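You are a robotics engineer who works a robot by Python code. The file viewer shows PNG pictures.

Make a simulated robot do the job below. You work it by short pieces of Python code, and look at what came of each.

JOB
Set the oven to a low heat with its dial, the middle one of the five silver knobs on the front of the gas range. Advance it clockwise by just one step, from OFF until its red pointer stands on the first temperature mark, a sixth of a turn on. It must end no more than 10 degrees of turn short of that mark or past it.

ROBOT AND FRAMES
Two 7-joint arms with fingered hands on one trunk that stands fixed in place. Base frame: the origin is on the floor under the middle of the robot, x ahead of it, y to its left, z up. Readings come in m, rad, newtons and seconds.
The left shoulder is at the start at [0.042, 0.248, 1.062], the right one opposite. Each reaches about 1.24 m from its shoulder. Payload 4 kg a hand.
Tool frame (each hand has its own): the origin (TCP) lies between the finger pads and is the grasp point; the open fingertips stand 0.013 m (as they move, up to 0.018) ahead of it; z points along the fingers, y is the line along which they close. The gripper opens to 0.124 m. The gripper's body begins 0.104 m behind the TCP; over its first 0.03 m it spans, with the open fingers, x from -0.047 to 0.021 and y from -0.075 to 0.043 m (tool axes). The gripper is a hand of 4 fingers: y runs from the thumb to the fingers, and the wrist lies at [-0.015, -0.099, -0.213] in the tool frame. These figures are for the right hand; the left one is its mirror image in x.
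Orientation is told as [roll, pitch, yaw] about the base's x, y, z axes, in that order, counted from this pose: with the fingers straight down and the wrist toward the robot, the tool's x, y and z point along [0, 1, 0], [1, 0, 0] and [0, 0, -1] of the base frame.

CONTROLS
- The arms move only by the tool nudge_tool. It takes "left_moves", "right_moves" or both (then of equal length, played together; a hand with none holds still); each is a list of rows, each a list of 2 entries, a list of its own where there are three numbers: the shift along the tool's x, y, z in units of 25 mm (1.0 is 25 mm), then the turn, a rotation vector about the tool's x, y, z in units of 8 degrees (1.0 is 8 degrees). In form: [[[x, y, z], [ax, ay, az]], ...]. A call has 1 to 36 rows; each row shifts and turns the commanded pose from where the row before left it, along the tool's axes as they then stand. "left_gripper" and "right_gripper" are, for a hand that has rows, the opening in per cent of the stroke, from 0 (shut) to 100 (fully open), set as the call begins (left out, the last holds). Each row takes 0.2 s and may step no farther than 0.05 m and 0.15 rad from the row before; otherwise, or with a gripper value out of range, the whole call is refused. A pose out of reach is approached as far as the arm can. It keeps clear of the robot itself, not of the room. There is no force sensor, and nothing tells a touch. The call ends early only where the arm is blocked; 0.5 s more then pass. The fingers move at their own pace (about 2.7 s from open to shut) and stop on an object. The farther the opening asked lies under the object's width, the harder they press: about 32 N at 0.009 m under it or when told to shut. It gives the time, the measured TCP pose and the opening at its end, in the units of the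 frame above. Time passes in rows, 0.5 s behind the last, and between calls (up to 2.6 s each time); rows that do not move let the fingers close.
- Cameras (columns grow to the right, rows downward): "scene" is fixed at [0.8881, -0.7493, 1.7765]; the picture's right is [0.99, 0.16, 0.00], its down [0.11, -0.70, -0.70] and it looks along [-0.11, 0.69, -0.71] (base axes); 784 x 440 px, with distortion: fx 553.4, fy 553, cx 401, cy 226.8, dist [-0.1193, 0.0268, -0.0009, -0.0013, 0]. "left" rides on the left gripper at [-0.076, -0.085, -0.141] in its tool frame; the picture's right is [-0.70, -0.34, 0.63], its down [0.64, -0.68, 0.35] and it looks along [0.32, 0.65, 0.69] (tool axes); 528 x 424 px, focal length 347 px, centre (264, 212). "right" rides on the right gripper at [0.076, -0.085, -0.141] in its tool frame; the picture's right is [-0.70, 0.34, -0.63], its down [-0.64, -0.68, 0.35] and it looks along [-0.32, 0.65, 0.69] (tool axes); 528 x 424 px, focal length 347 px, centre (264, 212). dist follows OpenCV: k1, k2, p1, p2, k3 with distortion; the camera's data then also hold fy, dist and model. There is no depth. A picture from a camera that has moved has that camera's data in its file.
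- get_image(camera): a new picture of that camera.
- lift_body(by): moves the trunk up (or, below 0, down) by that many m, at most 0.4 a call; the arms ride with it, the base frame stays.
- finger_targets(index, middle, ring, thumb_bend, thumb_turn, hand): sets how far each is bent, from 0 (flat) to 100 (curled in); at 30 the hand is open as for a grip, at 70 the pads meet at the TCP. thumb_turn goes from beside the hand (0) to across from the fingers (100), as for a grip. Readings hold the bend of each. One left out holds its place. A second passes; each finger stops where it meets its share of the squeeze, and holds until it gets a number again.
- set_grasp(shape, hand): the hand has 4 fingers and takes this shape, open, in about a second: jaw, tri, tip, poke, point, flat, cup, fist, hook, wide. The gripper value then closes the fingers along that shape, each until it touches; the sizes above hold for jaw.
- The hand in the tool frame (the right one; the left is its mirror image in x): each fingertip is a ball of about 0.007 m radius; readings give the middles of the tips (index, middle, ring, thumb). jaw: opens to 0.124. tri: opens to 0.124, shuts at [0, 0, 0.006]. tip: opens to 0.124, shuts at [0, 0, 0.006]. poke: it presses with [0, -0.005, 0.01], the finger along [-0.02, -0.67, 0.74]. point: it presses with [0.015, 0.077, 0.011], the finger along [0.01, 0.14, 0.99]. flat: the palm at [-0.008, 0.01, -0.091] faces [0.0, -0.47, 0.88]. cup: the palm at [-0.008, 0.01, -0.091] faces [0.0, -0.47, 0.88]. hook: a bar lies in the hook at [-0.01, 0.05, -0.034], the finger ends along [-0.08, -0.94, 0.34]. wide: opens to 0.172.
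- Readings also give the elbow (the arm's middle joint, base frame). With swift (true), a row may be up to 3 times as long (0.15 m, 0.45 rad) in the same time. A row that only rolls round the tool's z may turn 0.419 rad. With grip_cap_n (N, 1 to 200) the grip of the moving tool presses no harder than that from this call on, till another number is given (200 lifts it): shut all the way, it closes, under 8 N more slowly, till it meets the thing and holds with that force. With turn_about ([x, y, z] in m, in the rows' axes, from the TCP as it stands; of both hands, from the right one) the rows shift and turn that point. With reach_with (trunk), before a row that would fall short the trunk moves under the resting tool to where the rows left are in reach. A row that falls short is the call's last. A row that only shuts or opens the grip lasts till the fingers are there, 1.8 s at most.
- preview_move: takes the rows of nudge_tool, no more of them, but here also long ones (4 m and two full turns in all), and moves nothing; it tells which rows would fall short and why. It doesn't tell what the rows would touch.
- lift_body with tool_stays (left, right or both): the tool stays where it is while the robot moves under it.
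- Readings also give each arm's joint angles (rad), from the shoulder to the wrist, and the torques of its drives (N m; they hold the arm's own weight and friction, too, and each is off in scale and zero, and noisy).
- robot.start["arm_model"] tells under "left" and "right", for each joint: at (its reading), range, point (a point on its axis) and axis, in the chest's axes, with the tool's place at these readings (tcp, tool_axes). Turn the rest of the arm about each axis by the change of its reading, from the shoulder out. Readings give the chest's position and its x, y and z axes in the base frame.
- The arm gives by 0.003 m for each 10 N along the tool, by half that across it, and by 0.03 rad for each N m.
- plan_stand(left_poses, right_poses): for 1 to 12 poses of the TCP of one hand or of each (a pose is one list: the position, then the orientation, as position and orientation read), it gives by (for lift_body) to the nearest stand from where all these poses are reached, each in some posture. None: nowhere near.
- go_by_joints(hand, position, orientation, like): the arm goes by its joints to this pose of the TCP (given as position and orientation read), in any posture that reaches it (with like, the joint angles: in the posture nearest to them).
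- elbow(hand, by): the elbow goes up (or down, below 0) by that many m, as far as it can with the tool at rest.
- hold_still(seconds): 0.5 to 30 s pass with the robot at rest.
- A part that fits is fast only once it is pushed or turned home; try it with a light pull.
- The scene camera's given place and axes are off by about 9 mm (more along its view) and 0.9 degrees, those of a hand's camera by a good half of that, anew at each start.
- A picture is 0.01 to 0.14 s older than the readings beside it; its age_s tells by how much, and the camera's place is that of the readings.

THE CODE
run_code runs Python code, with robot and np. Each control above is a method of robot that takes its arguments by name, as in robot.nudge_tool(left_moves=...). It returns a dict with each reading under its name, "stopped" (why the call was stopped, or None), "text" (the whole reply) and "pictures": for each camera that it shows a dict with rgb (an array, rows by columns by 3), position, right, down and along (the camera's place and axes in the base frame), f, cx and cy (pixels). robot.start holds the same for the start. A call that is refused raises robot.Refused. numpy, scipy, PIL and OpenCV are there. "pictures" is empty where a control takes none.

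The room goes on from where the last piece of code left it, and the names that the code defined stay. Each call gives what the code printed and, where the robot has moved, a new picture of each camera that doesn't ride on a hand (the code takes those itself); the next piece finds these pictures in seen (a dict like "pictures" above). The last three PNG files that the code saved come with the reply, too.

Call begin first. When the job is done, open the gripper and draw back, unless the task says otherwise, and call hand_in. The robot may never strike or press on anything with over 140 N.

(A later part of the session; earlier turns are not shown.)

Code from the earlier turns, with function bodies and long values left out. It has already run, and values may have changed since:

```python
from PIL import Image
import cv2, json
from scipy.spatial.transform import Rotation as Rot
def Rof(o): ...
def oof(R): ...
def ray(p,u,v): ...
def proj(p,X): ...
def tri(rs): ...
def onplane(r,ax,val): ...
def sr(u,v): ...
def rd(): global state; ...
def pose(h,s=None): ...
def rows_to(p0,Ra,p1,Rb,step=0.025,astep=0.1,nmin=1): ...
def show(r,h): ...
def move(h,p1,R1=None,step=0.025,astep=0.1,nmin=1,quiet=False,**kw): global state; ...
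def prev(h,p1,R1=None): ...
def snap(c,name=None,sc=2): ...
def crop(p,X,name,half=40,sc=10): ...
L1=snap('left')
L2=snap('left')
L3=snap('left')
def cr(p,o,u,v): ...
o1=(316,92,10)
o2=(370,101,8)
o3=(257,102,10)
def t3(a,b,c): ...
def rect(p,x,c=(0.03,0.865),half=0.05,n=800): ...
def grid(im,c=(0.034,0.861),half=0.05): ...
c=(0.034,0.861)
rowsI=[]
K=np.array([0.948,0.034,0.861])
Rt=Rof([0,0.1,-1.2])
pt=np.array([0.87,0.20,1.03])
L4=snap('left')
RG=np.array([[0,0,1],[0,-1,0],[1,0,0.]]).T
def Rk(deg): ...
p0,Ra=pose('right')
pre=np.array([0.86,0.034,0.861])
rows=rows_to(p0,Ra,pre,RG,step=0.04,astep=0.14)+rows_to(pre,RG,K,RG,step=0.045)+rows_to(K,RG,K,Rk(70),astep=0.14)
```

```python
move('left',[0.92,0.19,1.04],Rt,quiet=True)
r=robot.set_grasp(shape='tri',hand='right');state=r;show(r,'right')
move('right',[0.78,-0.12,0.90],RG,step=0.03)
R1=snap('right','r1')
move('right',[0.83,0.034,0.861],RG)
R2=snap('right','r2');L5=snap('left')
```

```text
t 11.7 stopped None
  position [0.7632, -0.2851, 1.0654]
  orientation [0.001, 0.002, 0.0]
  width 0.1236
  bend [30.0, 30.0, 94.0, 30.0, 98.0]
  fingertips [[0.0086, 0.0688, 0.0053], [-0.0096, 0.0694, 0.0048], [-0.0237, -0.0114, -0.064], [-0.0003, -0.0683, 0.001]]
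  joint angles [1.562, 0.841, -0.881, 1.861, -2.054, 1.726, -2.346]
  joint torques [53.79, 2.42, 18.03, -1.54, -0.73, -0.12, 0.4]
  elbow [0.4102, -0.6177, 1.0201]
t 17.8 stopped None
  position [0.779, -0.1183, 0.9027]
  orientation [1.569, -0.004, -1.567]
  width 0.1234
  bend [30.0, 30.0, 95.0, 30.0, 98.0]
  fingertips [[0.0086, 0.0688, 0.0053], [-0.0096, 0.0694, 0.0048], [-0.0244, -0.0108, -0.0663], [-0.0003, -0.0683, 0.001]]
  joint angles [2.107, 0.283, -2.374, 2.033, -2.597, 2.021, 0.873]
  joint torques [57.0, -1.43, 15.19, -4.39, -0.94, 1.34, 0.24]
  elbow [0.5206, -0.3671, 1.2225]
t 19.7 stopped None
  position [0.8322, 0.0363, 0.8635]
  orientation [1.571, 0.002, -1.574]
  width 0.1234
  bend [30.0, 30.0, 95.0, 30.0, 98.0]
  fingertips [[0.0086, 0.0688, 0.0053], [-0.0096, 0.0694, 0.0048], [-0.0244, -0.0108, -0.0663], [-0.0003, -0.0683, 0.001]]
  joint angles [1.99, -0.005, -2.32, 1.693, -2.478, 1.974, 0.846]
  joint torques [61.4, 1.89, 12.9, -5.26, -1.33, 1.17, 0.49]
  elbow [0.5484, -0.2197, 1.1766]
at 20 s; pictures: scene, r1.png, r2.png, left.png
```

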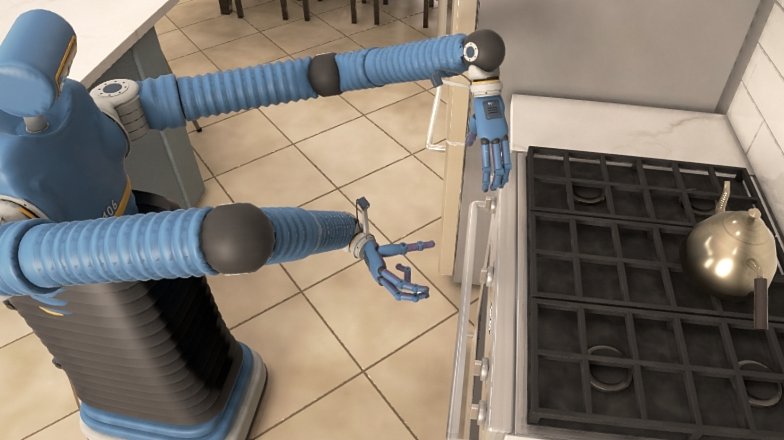

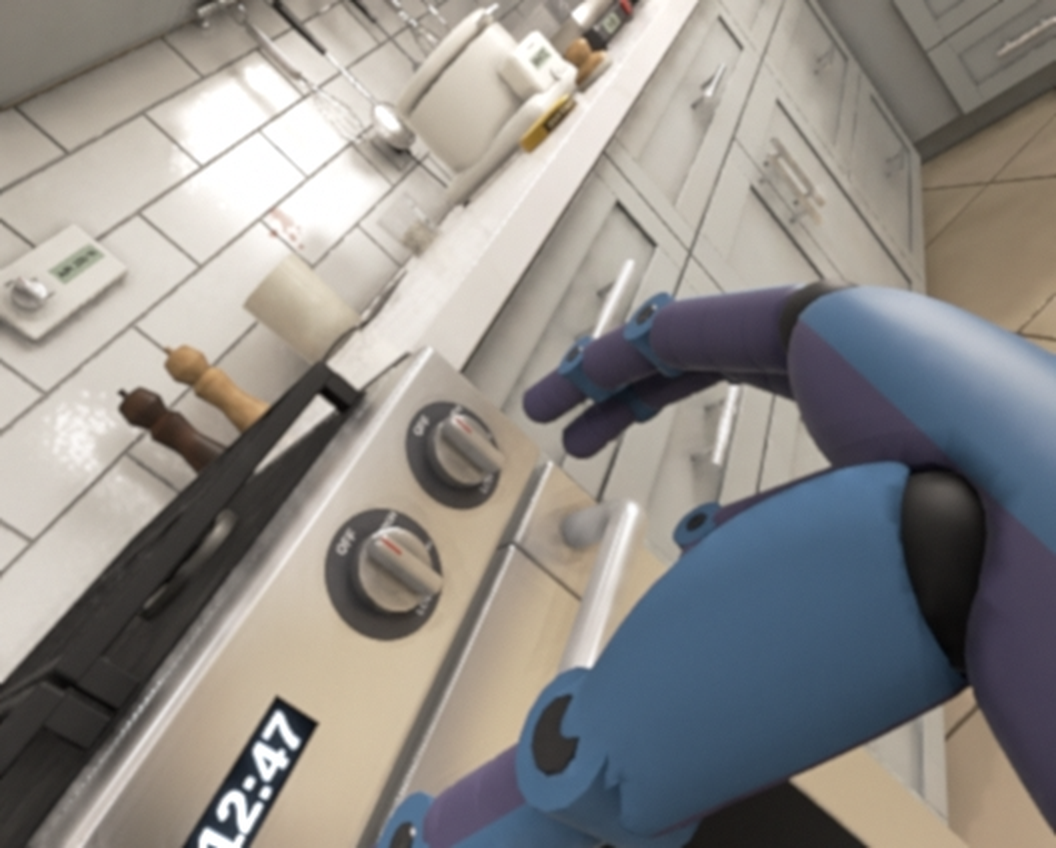

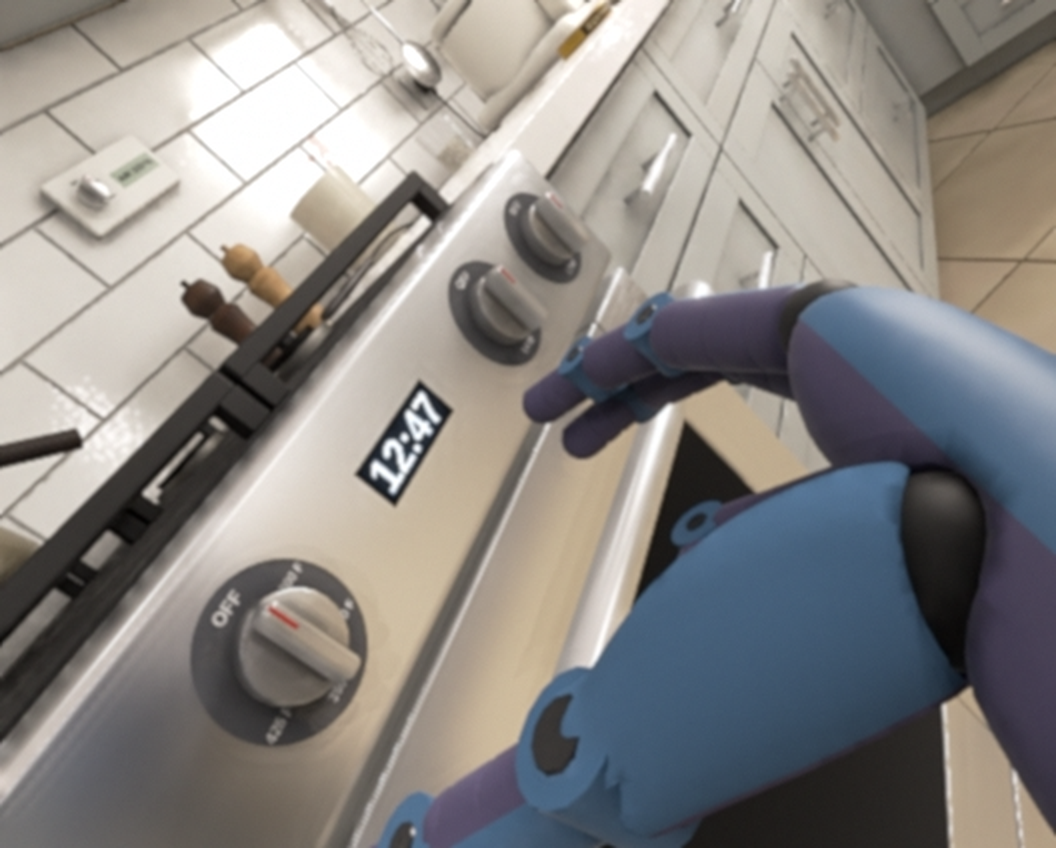

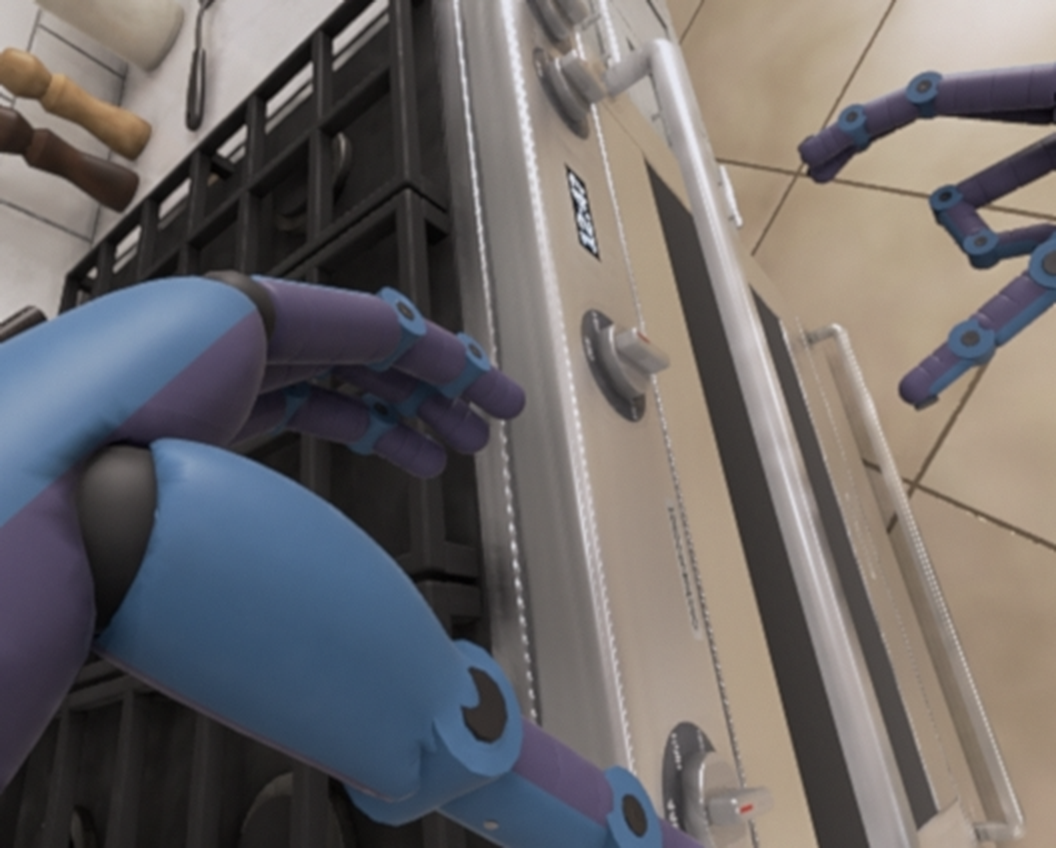

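```python
Z=[[0,0,0],[0,0,0]]
r=robot.nudge_tool(right_moves=[Z]*6,right_gripper=27);state=r;show(r,'right')
move('right',[0.90,0.034,0.861],RG,step=0.012)
def tips(h='right'):
    p,R=pose(h);return p+np.array(state[h+'_fingertips'])@R.T
def over(p,name,pts,center,half=90,sc=6):
    u,v=np.round(proj(p,center)[0]).astype(int)
    im=np.array(Image.fromarray(p['rgb']).crop((u-half,v-half,u+half,v+half)).resize((2*half*sc,2*half*sc),Image.BICUBIC))
    for X,rad in pts:
        q=(proj(p,X)[0]-[u-half,v-half]+.5)*sc-.5
        rr=rad*p['f']/((X-p['position'])@p['along'])*sc
        cv2.circle(im,tuple(int(a) for a in np.round(q)),max(2,int(rr)),(0,255,0),1)
    Image.fromarray(im).save(name+'.png');print(name,(u-half,v-half,sc));return (u-half,v-half,sc)
marks=[(np.array(a),0.0005) for a in [[0.948,0.034,0.8814],[0.948,0.034,0.8684],[0.9743,0.0342,0.8893],[0.9742,-0.0462,0.8767],[0.9742,-0.0463,0.8525]]]
R3=snap('right');L6=snap('left')
tp=[(t,0.007) for t in tips()]
oR3=over(R3,'rc',tp+marks,np.array([0.93,0.03,0.861]),half=110,sc=5)
oL6=over(L6,'lc',tp+marks,np.array([0.93,0.03,0.861]),half=60,sc=8)
```

```text
t 23.5 stopped None
  position [0.8326, 0.0349, 0.8616]
  orientation [1.569, 0.002, -1.573]
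  width 0.0327
  bend [59.0, 59.0, 95.0, 60.0, 100.0]
  fingertips [[0.0092, 0.0242, 0.0049], [-0.0086, 0.024, 0.0043], [-0.0238, -0.0098, -0.0672], [0.0004, -0.0234, 0.0077]]
  joint angles [1.991, -0.002, -2.32, 1.695, -2.48, 1.972, 0.846]
  joint torques [61.6, 1.84, 14.61, -4.89, -1.23, 1.22, 0.39]
  elbow [0.549, -0.2205, 1.1795]
t 25.1 stopped None
  position [0.8996, 0.0318, 0.8606]
  orientation [1.569, 0.0, -1.573]
  width 0.0327
  bend [59.0, 59.0, 95.0, 60.0, 100.0]
  fingertips [[0.0092, 0.0242, 0.0049], [-0.0086, 0.024, 0.0043], [-0.0238, -0.0098, -0.0672], [0.0004, -0.0234, 0.0077]]
  joint angles [1.969, -0.014, -2.344, 1.536, -2.512, 1.852, 0.78]
  joint torques [63.53, 1.86, 14.27, -7.16, -1.2, 1.3, 0.48]
  elbow [0.5499, -0.2147, 1.1654]
rc (np.int64(105), np.int64(190), 5)
lc (np.int64(283), np.int64(104), 8)
at 25 s; pictures: scene, left.png, rc.png, lc.png
```

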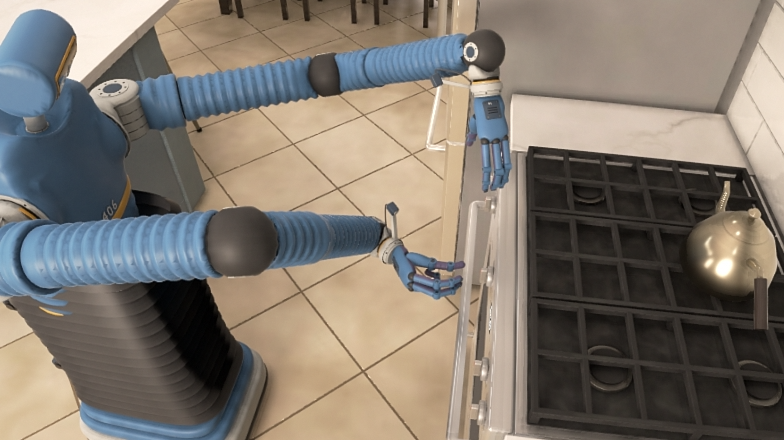

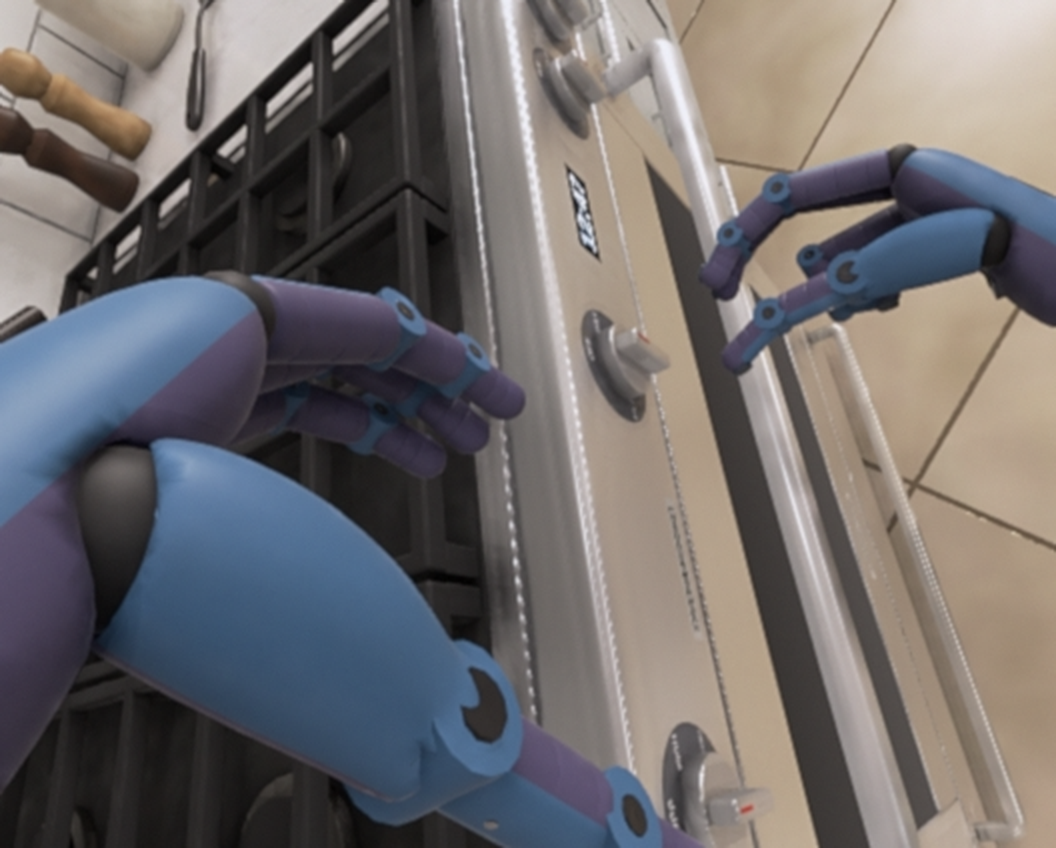

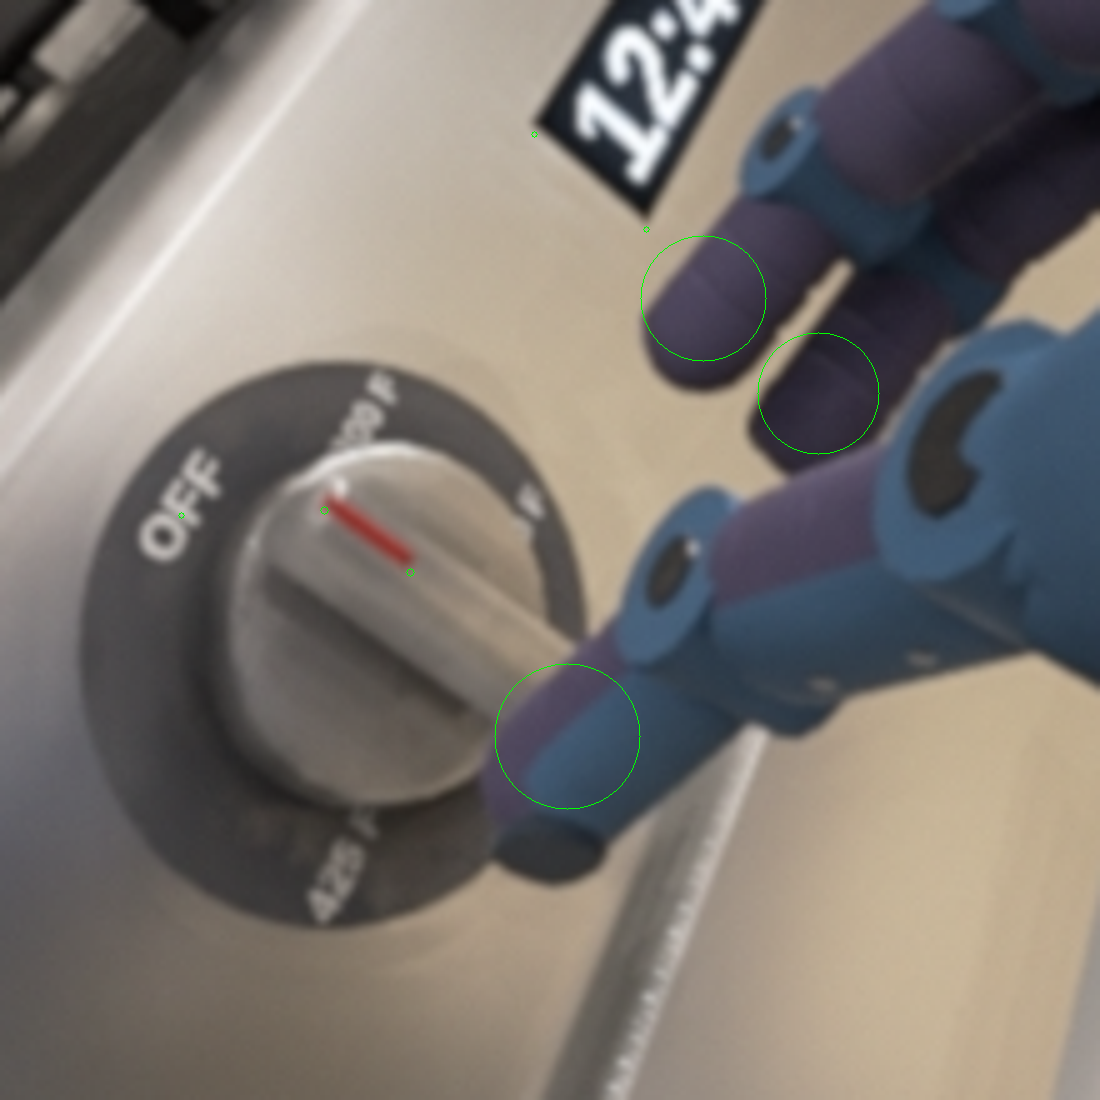

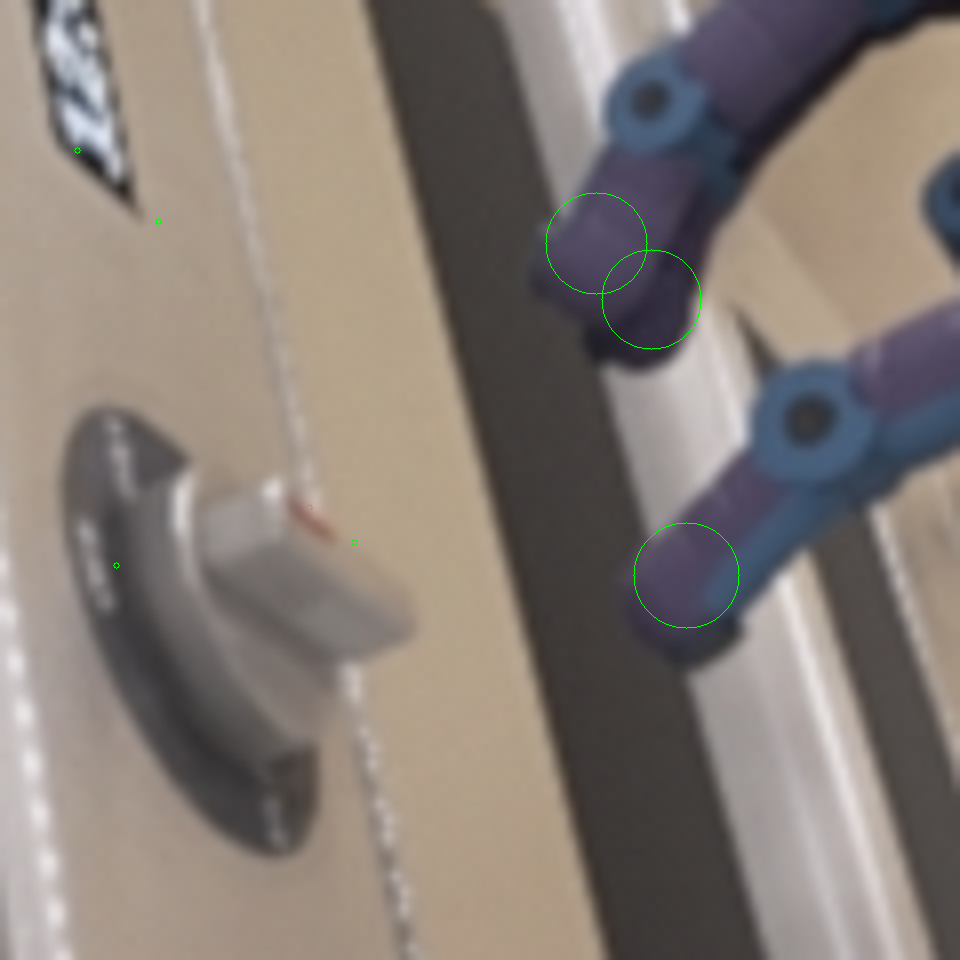

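```python
def t2(a,b): return tri([cr(R3,oR3,*a),cr(L6,oL6,*b)])
print('red top',t2((327,497),(291,502)))
print('red bot',t2((412,562),(335,538)))
print('OFF',t2((181,505),(97,566)))
print('UL',t2((533,121),(55,142)))
print('LL',t2((647,219),(139,217)))
print('index',t2((703,330),(585,268)),tips()[0])
print('middle',t2((812,420),(637,320)),tips()[1])
print('thumb',t2((552,795),(675,600)),tips()[3])
Image.fromarray(np.hstack([grid(rect(p,x,c,n=500)) for p,x in ((R2,0.9745),(R3,0.9745),(L6,0.9745))])).save('rect.png')
```

```text
red top (array([0.9505, 0.0317, 0.8812]), [0.0001371980055056072, 0.0001371980055055806])
red bot (array([0.9507, 0.0317, 0.8679]), [1.0183821069904994e-05, 1.0183821069946947e-05])
OFF (array([0.9773, 0.0325, 0.8891]), [0.00038682117499063833, 0.0003868211749906095])
UL (array([ 0.9774, -0.05  ,  0.877 ]), [0.0003515040159022007, 0.0003515040159024439])
LL (array([ 0.9776, -0.0501,  0.8517]), [0.0004433050100138156, 0.00044330501001391164])
index (array([0.9076, 0.0086, 0.8667]), [0.0001892688649034654, 0.00018926886490327192]) [0.9045 0.0076 0.8698]
middle (array([0.9071, 0.0086, 0.8495]), [0.00027384237837543195, 0.0002738423783756188]) [0.9038 0.0078 0.852 ]
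thumb (array([0.9101, 0.0584, 0.859 ]), [0.001372422415745291, 0.001372422415745324]) [0.9074 0.0552 0.861 ]
at 25 s; pictures: rect.png
```

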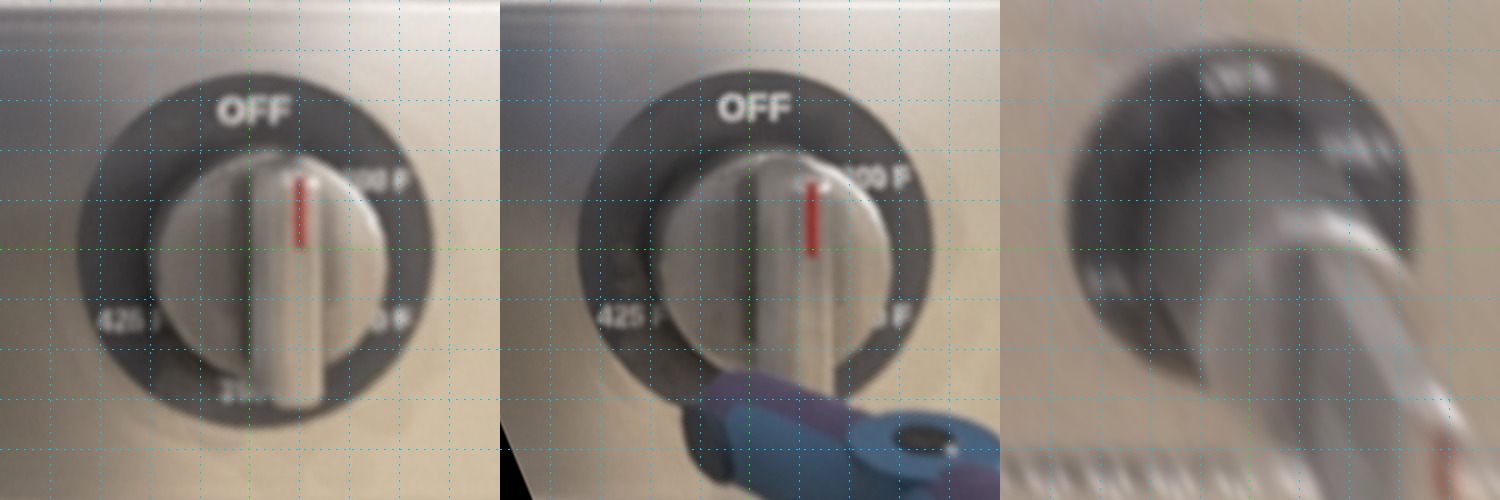

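```python
move('right',[0.935,0.0305,0.8625],RG,step=0.008)
r=robot.hold_still(seconds=0.6);state=r;show(r,'right')
R4=snap('right');L7=snap('left')
tp=[(t,0.007) for t in tips()]
oR4=over(R4,'rc',tp,np.array([0.945,0.03,0.861]),half=90,sc=6)
oL7=over(L7,'lc',tp,np.array([0.945,0.03,0.861]),half=50,sc=10)
```

```text
t 27.4 stopped None
  position [0.9339, 0.0312, 0.8622]
  orientation [1.577, 0.003, -1.571]
  width 0.0327
  bend [59.0, 59.0, 95.0, 60.0, 100.0]
  fingertips [[0.0092, 0.0242, 0.0049], [-0.0086, 0.024, 0.0043], [-0.0238, -0.0098, -0.0672], [0.0004, -0.0234, 0.0077]]
  joint angles [1.946, -0.002, -2.313, 1.45, -2.566, 1.812, 0.714]
  joint torques [63.89, 0.67, 13.92, -7.7, -1.08, 1.11, 0.31]
  elbow [0.5564, -0.2177, 1.1447]
t 28.0 stopped None
  position [0.9353, 0.0325, 0.8617]
  orientation [1.577, 0.003, -1.571]
  width 0.0327
  bend [59.0, 59.0, 95.0, 60.0, 100.0]
  fingertips [[0.0092, 0.0242, 0.0049], [-0.0086, 0.024, 0.0043], [-0.0238, -0.0098, -0.0672], [0.0004, -0.0234, 0.0077]]
  joint angles [1.946, -0.003, -2.313, 1.449, -2.566, 1.812, 0.714]
  joint torques [66.07, 0.55, 13.37, -9.09, -1.38, 1.18, 0.17]
  elbow [0.5566, -0.2165, 1.1471]
rc (np.int64(150), np.int64(203), 6)
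lc (np.int64(281), np.int64(120), 10)
at 28 s; pictures: scene, left.png, rc.png, lc.png
```

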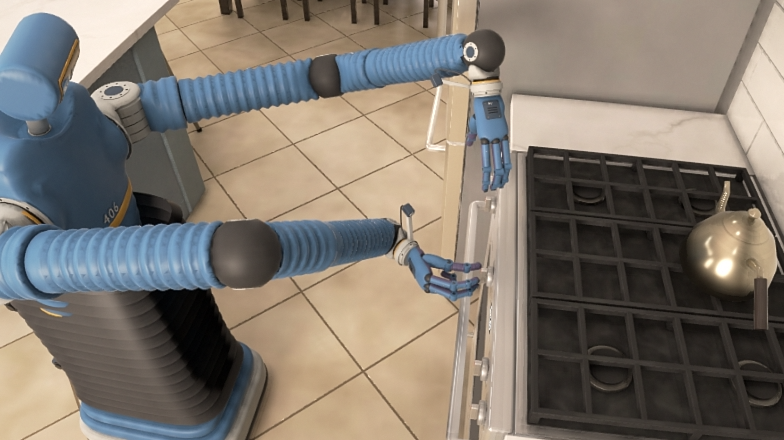

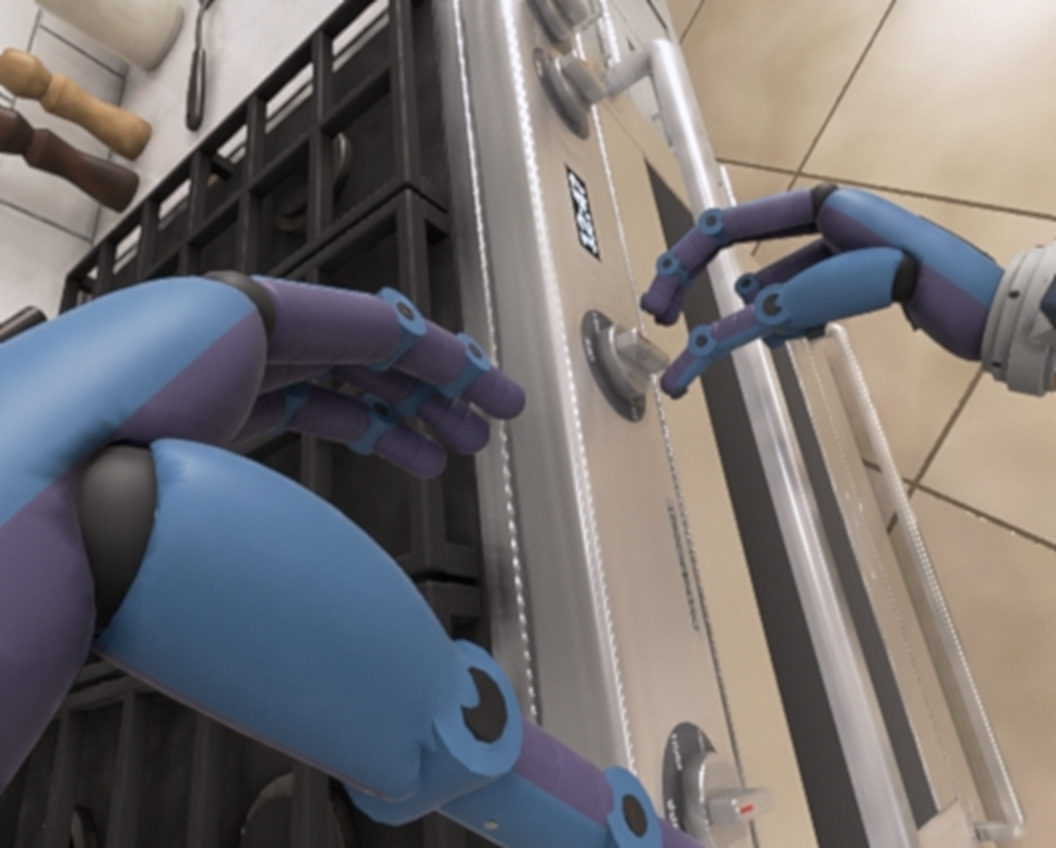

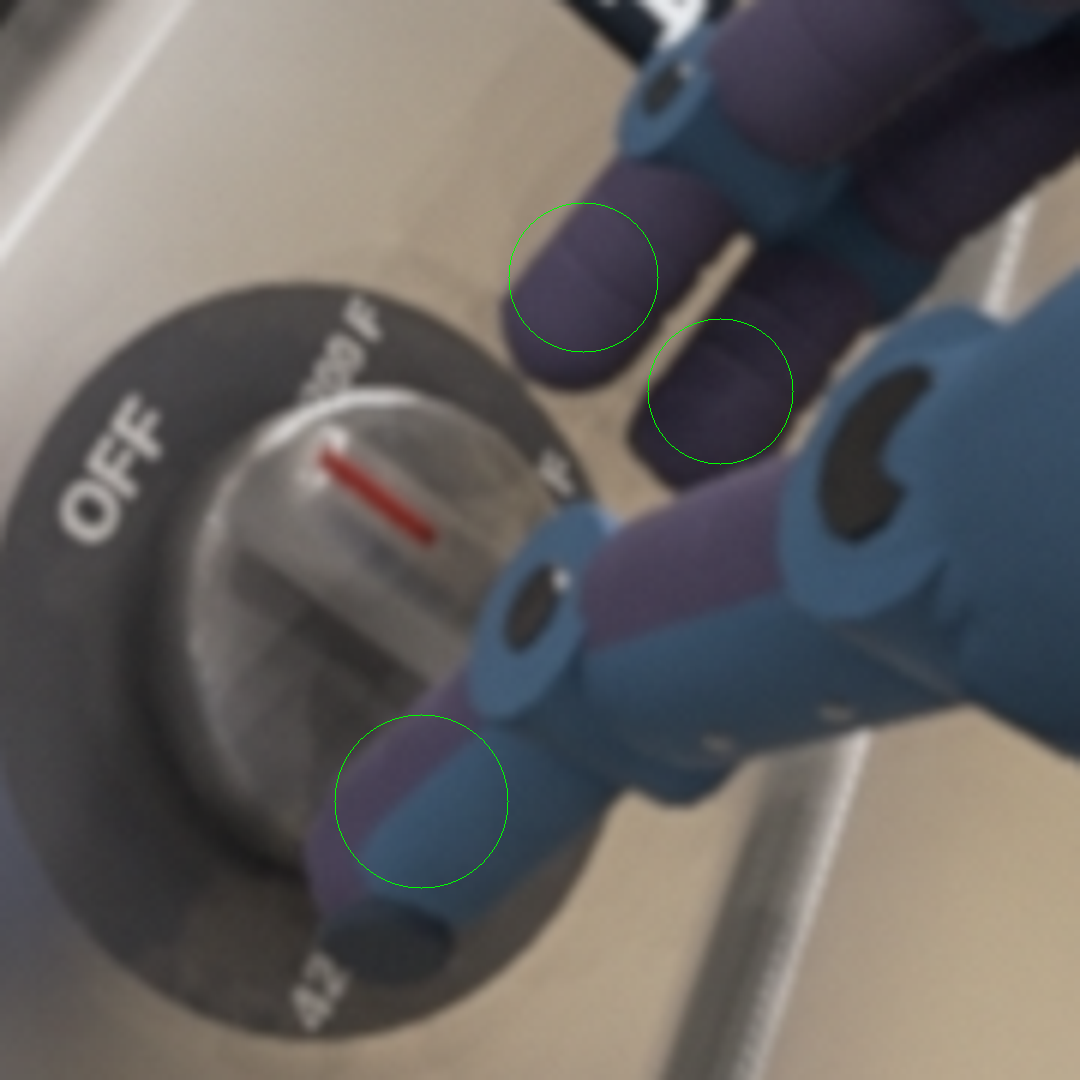

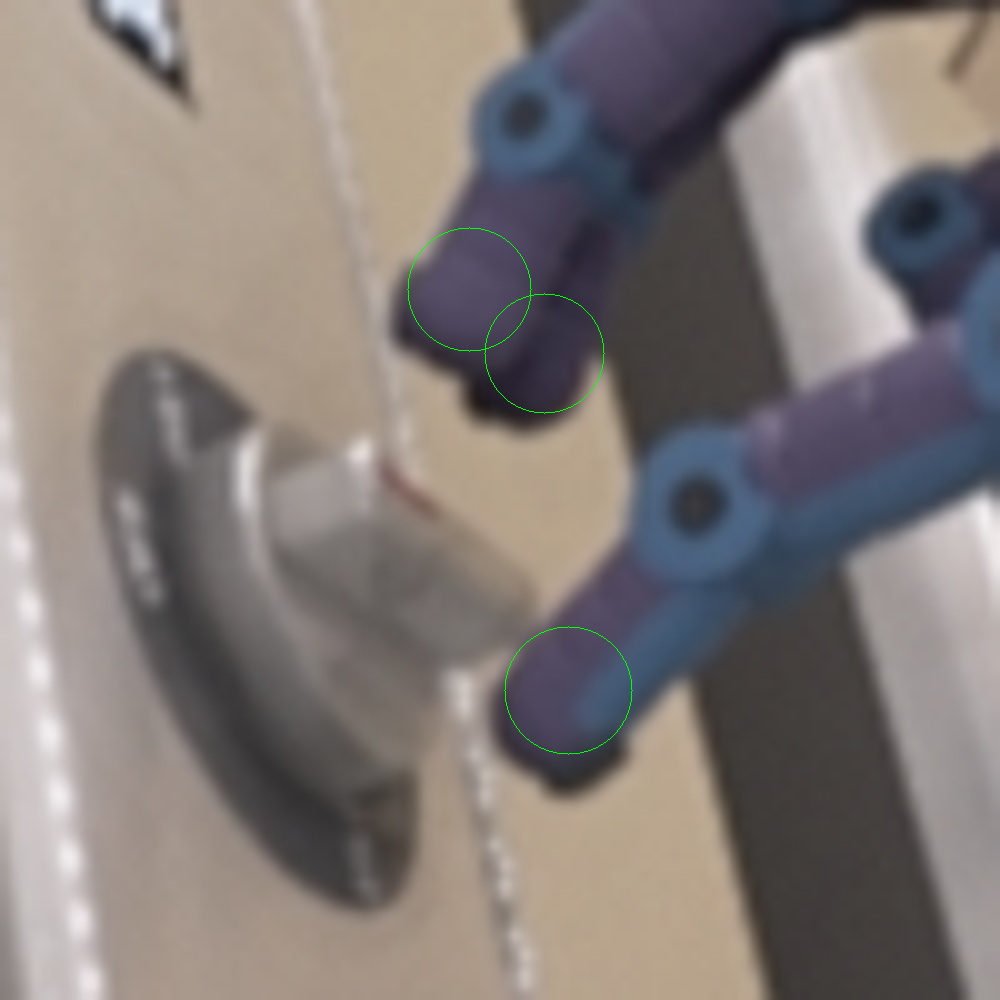

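```python
def t2(a,b): return tri([cr(R4,oR4,*a),cr(L7,oL7,*b)])
print('red top',t2((322,454),(384,465)))
print('red bot',t2((433,540),(438,515)))
print('index',t2((577,315),(462,308)),tips()[0])
print('middle',t2((708,420),(530,372)),tips()[1])
print('thumb',t2((395,872),(558,718)),tips()[3])
move('right',[0.947,0.0310,0.8625],RG,step=0.004)
r=robot.hold_still(seconds=0.6);state=r;show(r,'right')
R5=snap('right');L8=snap('left')
tp=[(t,0.007) for t in tips()]
oR5=over(R5,'rc',tp,np.array([0.945,0.03,0.861]),half=90,sc=6)
oL8=over(L8,'lc',tp,np.array([0.945,0.03,0.861]),half=50,sc=10)
```

```text
red top (array([0.9504, 0.0325, 0.8814]), [0.0007428604250301085, 0.000742860425030026])
red bot (array([0.9508, 0.0326, 0.8681]), [0.00045467098308300054, 0.00045467098308317005])
index (array([0.9423, 0.0096, 0.8689]), [0.0007526568639051323, 0.0007526568639050657]) [0.9401 0.0083 0.8709]
middle (array([0.9424, 0.0095, 0.8515]), [0.0003798788772797097, 0.00037987887727964427]) [0.9396 0.0085 0.8531]
thumb (array([0.9451, 0.0597, 0.8612]), [0.001419594927672255, 0.0014195949276722428]) [0.943  0.0559 0.8622]
t 29.8 stopped None
  position [0.9449, 0.0308, 0.8649]
  orientation [1.57, -0.008, -1.571]
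  width 0.0327
  bend [59.0, 59.0, 95.0, 60.0, 100.0]
  fingertips [[0.0092, 0.0242, 0.0049], [-0.0086, 0.024, 0.0043], [-0.0238, -0.0098, -0.0672], [0.0004, -0.0234, 0.0077]]
  joint angles [1.95, -0.003, -2.316, 1.428, -2.564, 1.791, 0.691]
  joint torques [65.13, 0.72, 14.01, -7.46, -1.2, 1.44, 0.47]
  elbow [0.5565, -0.2186, 1.1455]
t 30.4 stopped None
  position [0.9449, 0.0308, 0.8648]
  orientation [1.57, -0.008, -1.571]
  width 0.0327
  bend [59.0, 59.0, 95.0, 60.0, 100.0]
  fingertips [[0.0092, 0.0242, 0.0049], [-0.0086, 0.024, 0.0043], [-0.0238, -0.0098, -0.0672], [0.0004, -0.0234, 0.0077]]
  joint angles [1.95, -0.003, -2.316, 1.428, -2.564, 1.791, 0.691]
  joint torques [66.32, 1.66, 14.54, -7.8, -1.2, 1.33, 0.39]
  elbow [0.5565, -0.2186, 1.1455]
rc (np.int64(164), np.int64(207), 6)
lc (np.int64(281), np.int64(120), 10)
at 30 s; pictures: scene, left.png, rc.png, lc.png
```

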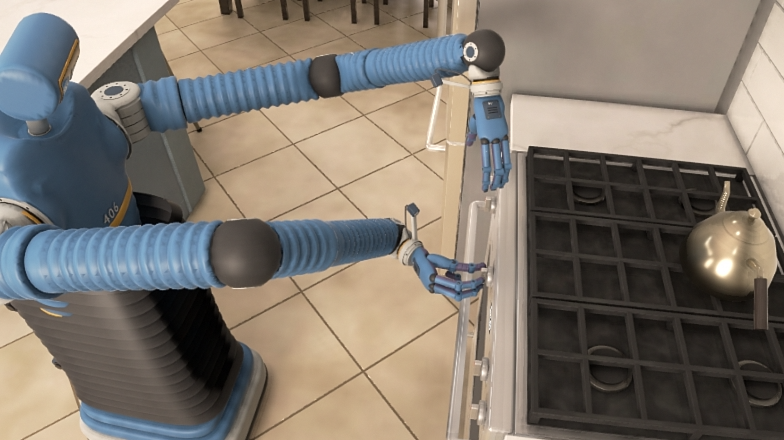

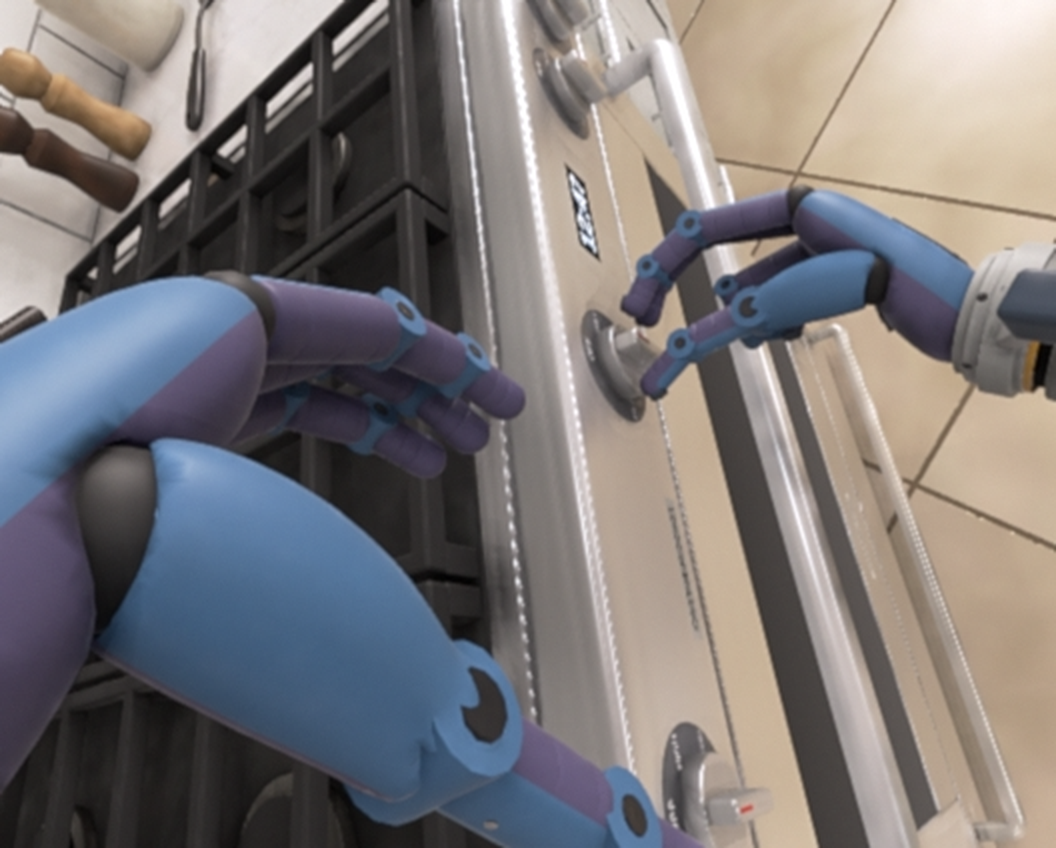

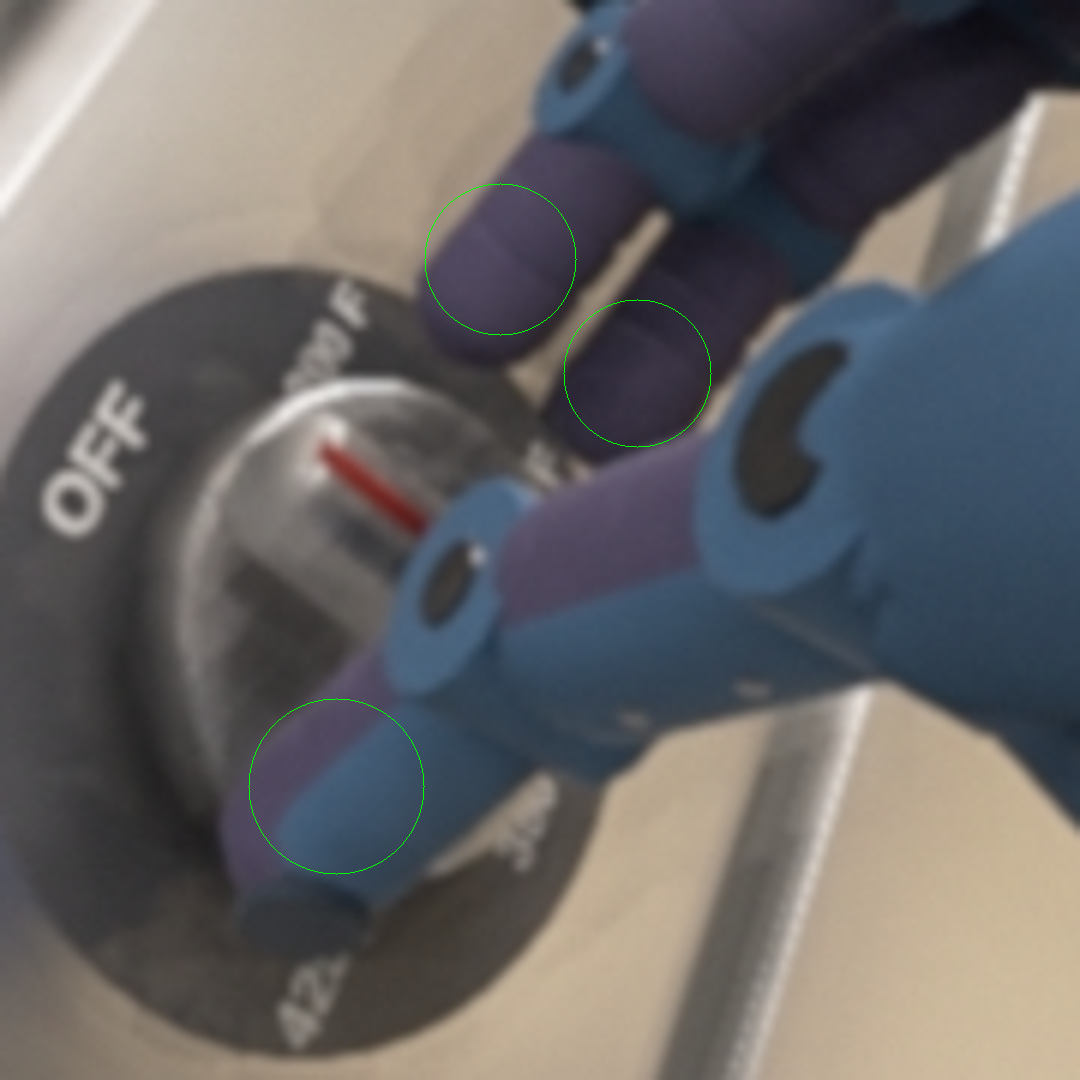

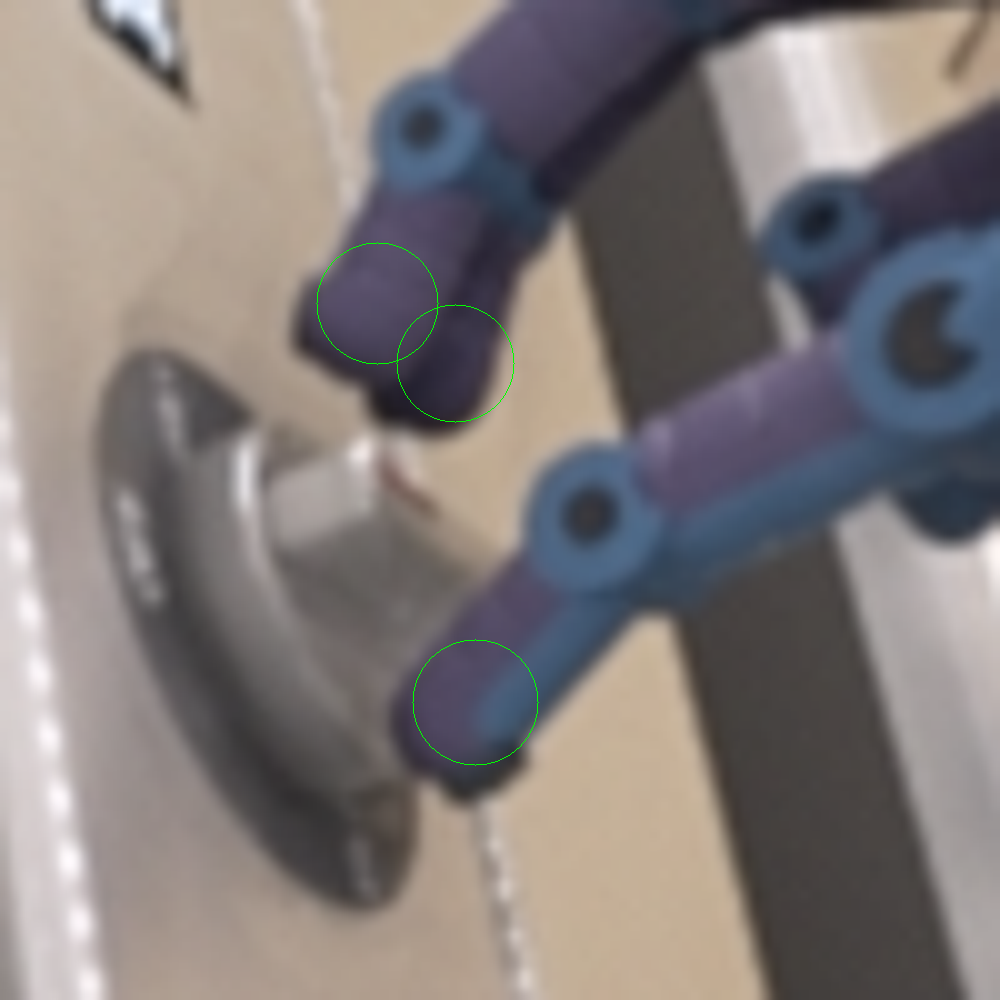

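```python
def t2(a,b): return tri([cr(R5,oR5,*a),cr(L8,oL8,*b)])
print('red top',t2((322,446),(384,465)))
print('index',t2((492,292),(366,318)),tips()[0])
print('middle',t2((622,397),(435,378)),tips()[1])
print('thumb',t2((308,848),(456,725)),tips()[3])
print('thumb joint',t2((449,583),(588,516)))
print('thumb joint2',t2((778,432),(930,345)))
print('index joint',t2((578,68),(422,126)))
S=robot.get_image(camera='scene')['pictures']['scene']
Image.fromarray(S['rgb'][235:315,420:520]).resize((1000,800),Image.BICUBIC).save('s.png')
```

```text
red top (array([0.9505, 0.032 , 0.8809]), [0.0006170756916381143, 0.0006170756916382122])
index (array([0.9525, 0.0074, 0.8723]), [0.0007340673295451412, 0.0007340673295450171]) [0.9498 0.0067 0.8742]
middle (array([0.9526, 0.0069, 0.855 ]), [0.00045940732466032337, 0.00045940732466017933]) [0.9492 0.0067 0.8564]
thumb (array([0.9557, 0.057 , 0.8639]), [0.0014186195961225757, 0.0014186195961227268]) [0.9526 0.0542 0.865 ]
thumb joint (array([0.9319, 0.0447, 0.8744]), [0.0006290453195820619, 0.0006290453195820953])
thumb joint2 (array([0.892 , 0.0451, 0.879 ]), [0.00028406122202158135, 0.00028406122202153446])
index joint (array([ 0.9373, -0.0065,  0.8815]), [0.0004684151403301475, 0.00046841514033003586])
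at 30 s; pictures: s.png
```

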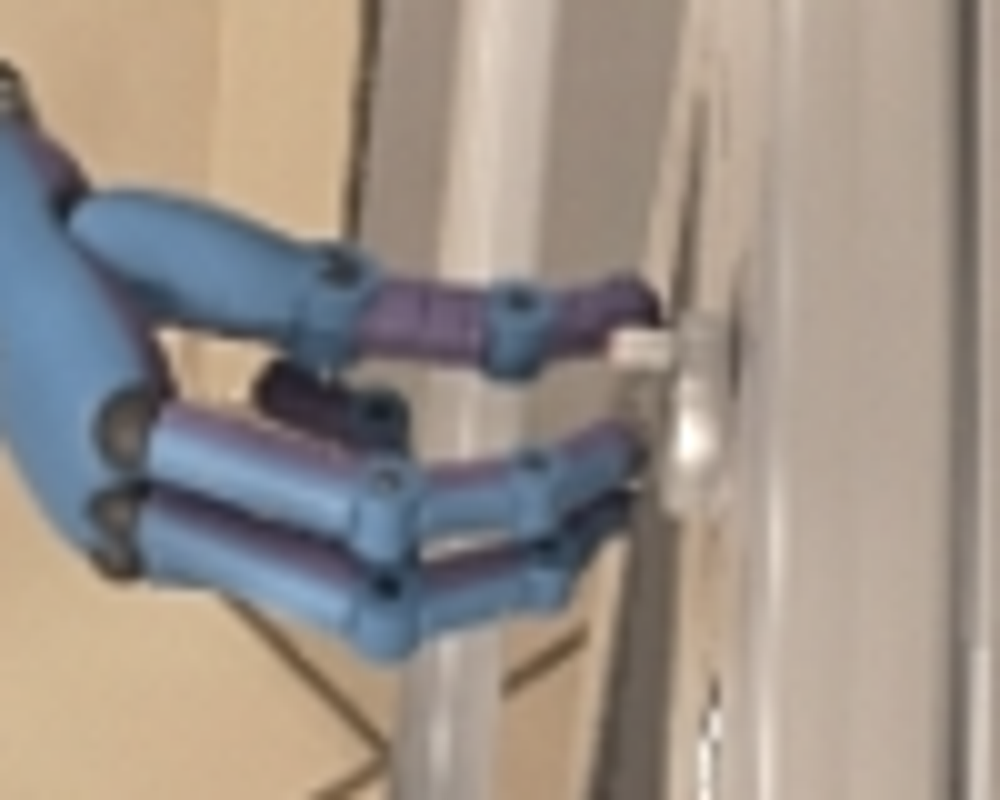

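```python
r=robot.nudge_tool(right_moves=[[[-0.05,0,0.05],[0,0,0]]]*2+[Z]*2);state=r;show(r,'right')
r=robot.nudge_tool(right_moves=[Z]*6,right_gripper=0,grip_cap_n=20);state=r;show(r,'right')
def look():
    global Rn,Ln,oRn,oLn
    Rn=robot.get_image(camera='right')['pictures']['right'];Ln=robot.get_image(camera='left')['pictures']['left']
    oRn=over(Rn,'rc',[],np.array([0.955,0.033,0.861]),half=90,sc=5)
    oLn=over(Ln,'lc',[],np.array([0.945,0.03,0.861]),half=50,sc=9)
    S=robot.get_image(camera='scene')['pictures']['scene']
    Image.fromarray(S['rgb'][235:315,420:520]).resize((900,720),Image.BICUBIC).save('s.png')
look()
```

```text
t 31.8 stopped None
  position [0.9475, 0.0313, 0.8619]
  orientation [1.57, -0.008, -1.571]
  width 0.0327
  bend [59.0, 59.0, 95.0, 60.0, 100.0]
  fingertips [[0.0092, 0.0242, 0.0049], [-0.0086, 0.024, 0.0043], [-0.0238, -0.0098, -0.0672], [0.0004, -0.0234, 0.0077]]
  joint angles [1.943, -0.007, -2.318, 1.415, -2.567, 1.785, 0.691]
  joint torques [65.42, 1.59, 14.1, -6.63, -1.55, 1.16, 0.36]
  elbow [0.5552, -0.2172, 1.1424]
t 34.4 stopped None
  position [0.9469, 0.0313, 0.8607]
  orientation [1.57, -0.006, -1.573]
  width 0.0069
  bend [68.0, 68.0, 100.0, 68.0, 100.0]
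  fingertips [[0.0088, 0.0107, 0.0051], [-0.008, 0.0105, 0.0048], [-0.0235, -0.0064, -0.0784], [-0.0001, -0.0114, 0.0069]]
  joint angles [1.941, -0.009, -2.316, 1.414, -2.566, 1.787, 0.689]
  joint torques [67.28, 2.59, 12.08, -7.81, -1.07, 1.29, 0.36]
  elbow [0.5563, -0.2148, 1.1423]
rc (np.int64(149), np.int64(209), 5)
lc (np.int64(281), np.int64(120), 9)
at 34 s; pictures: scene, rc.png, lc.png, s.png
```

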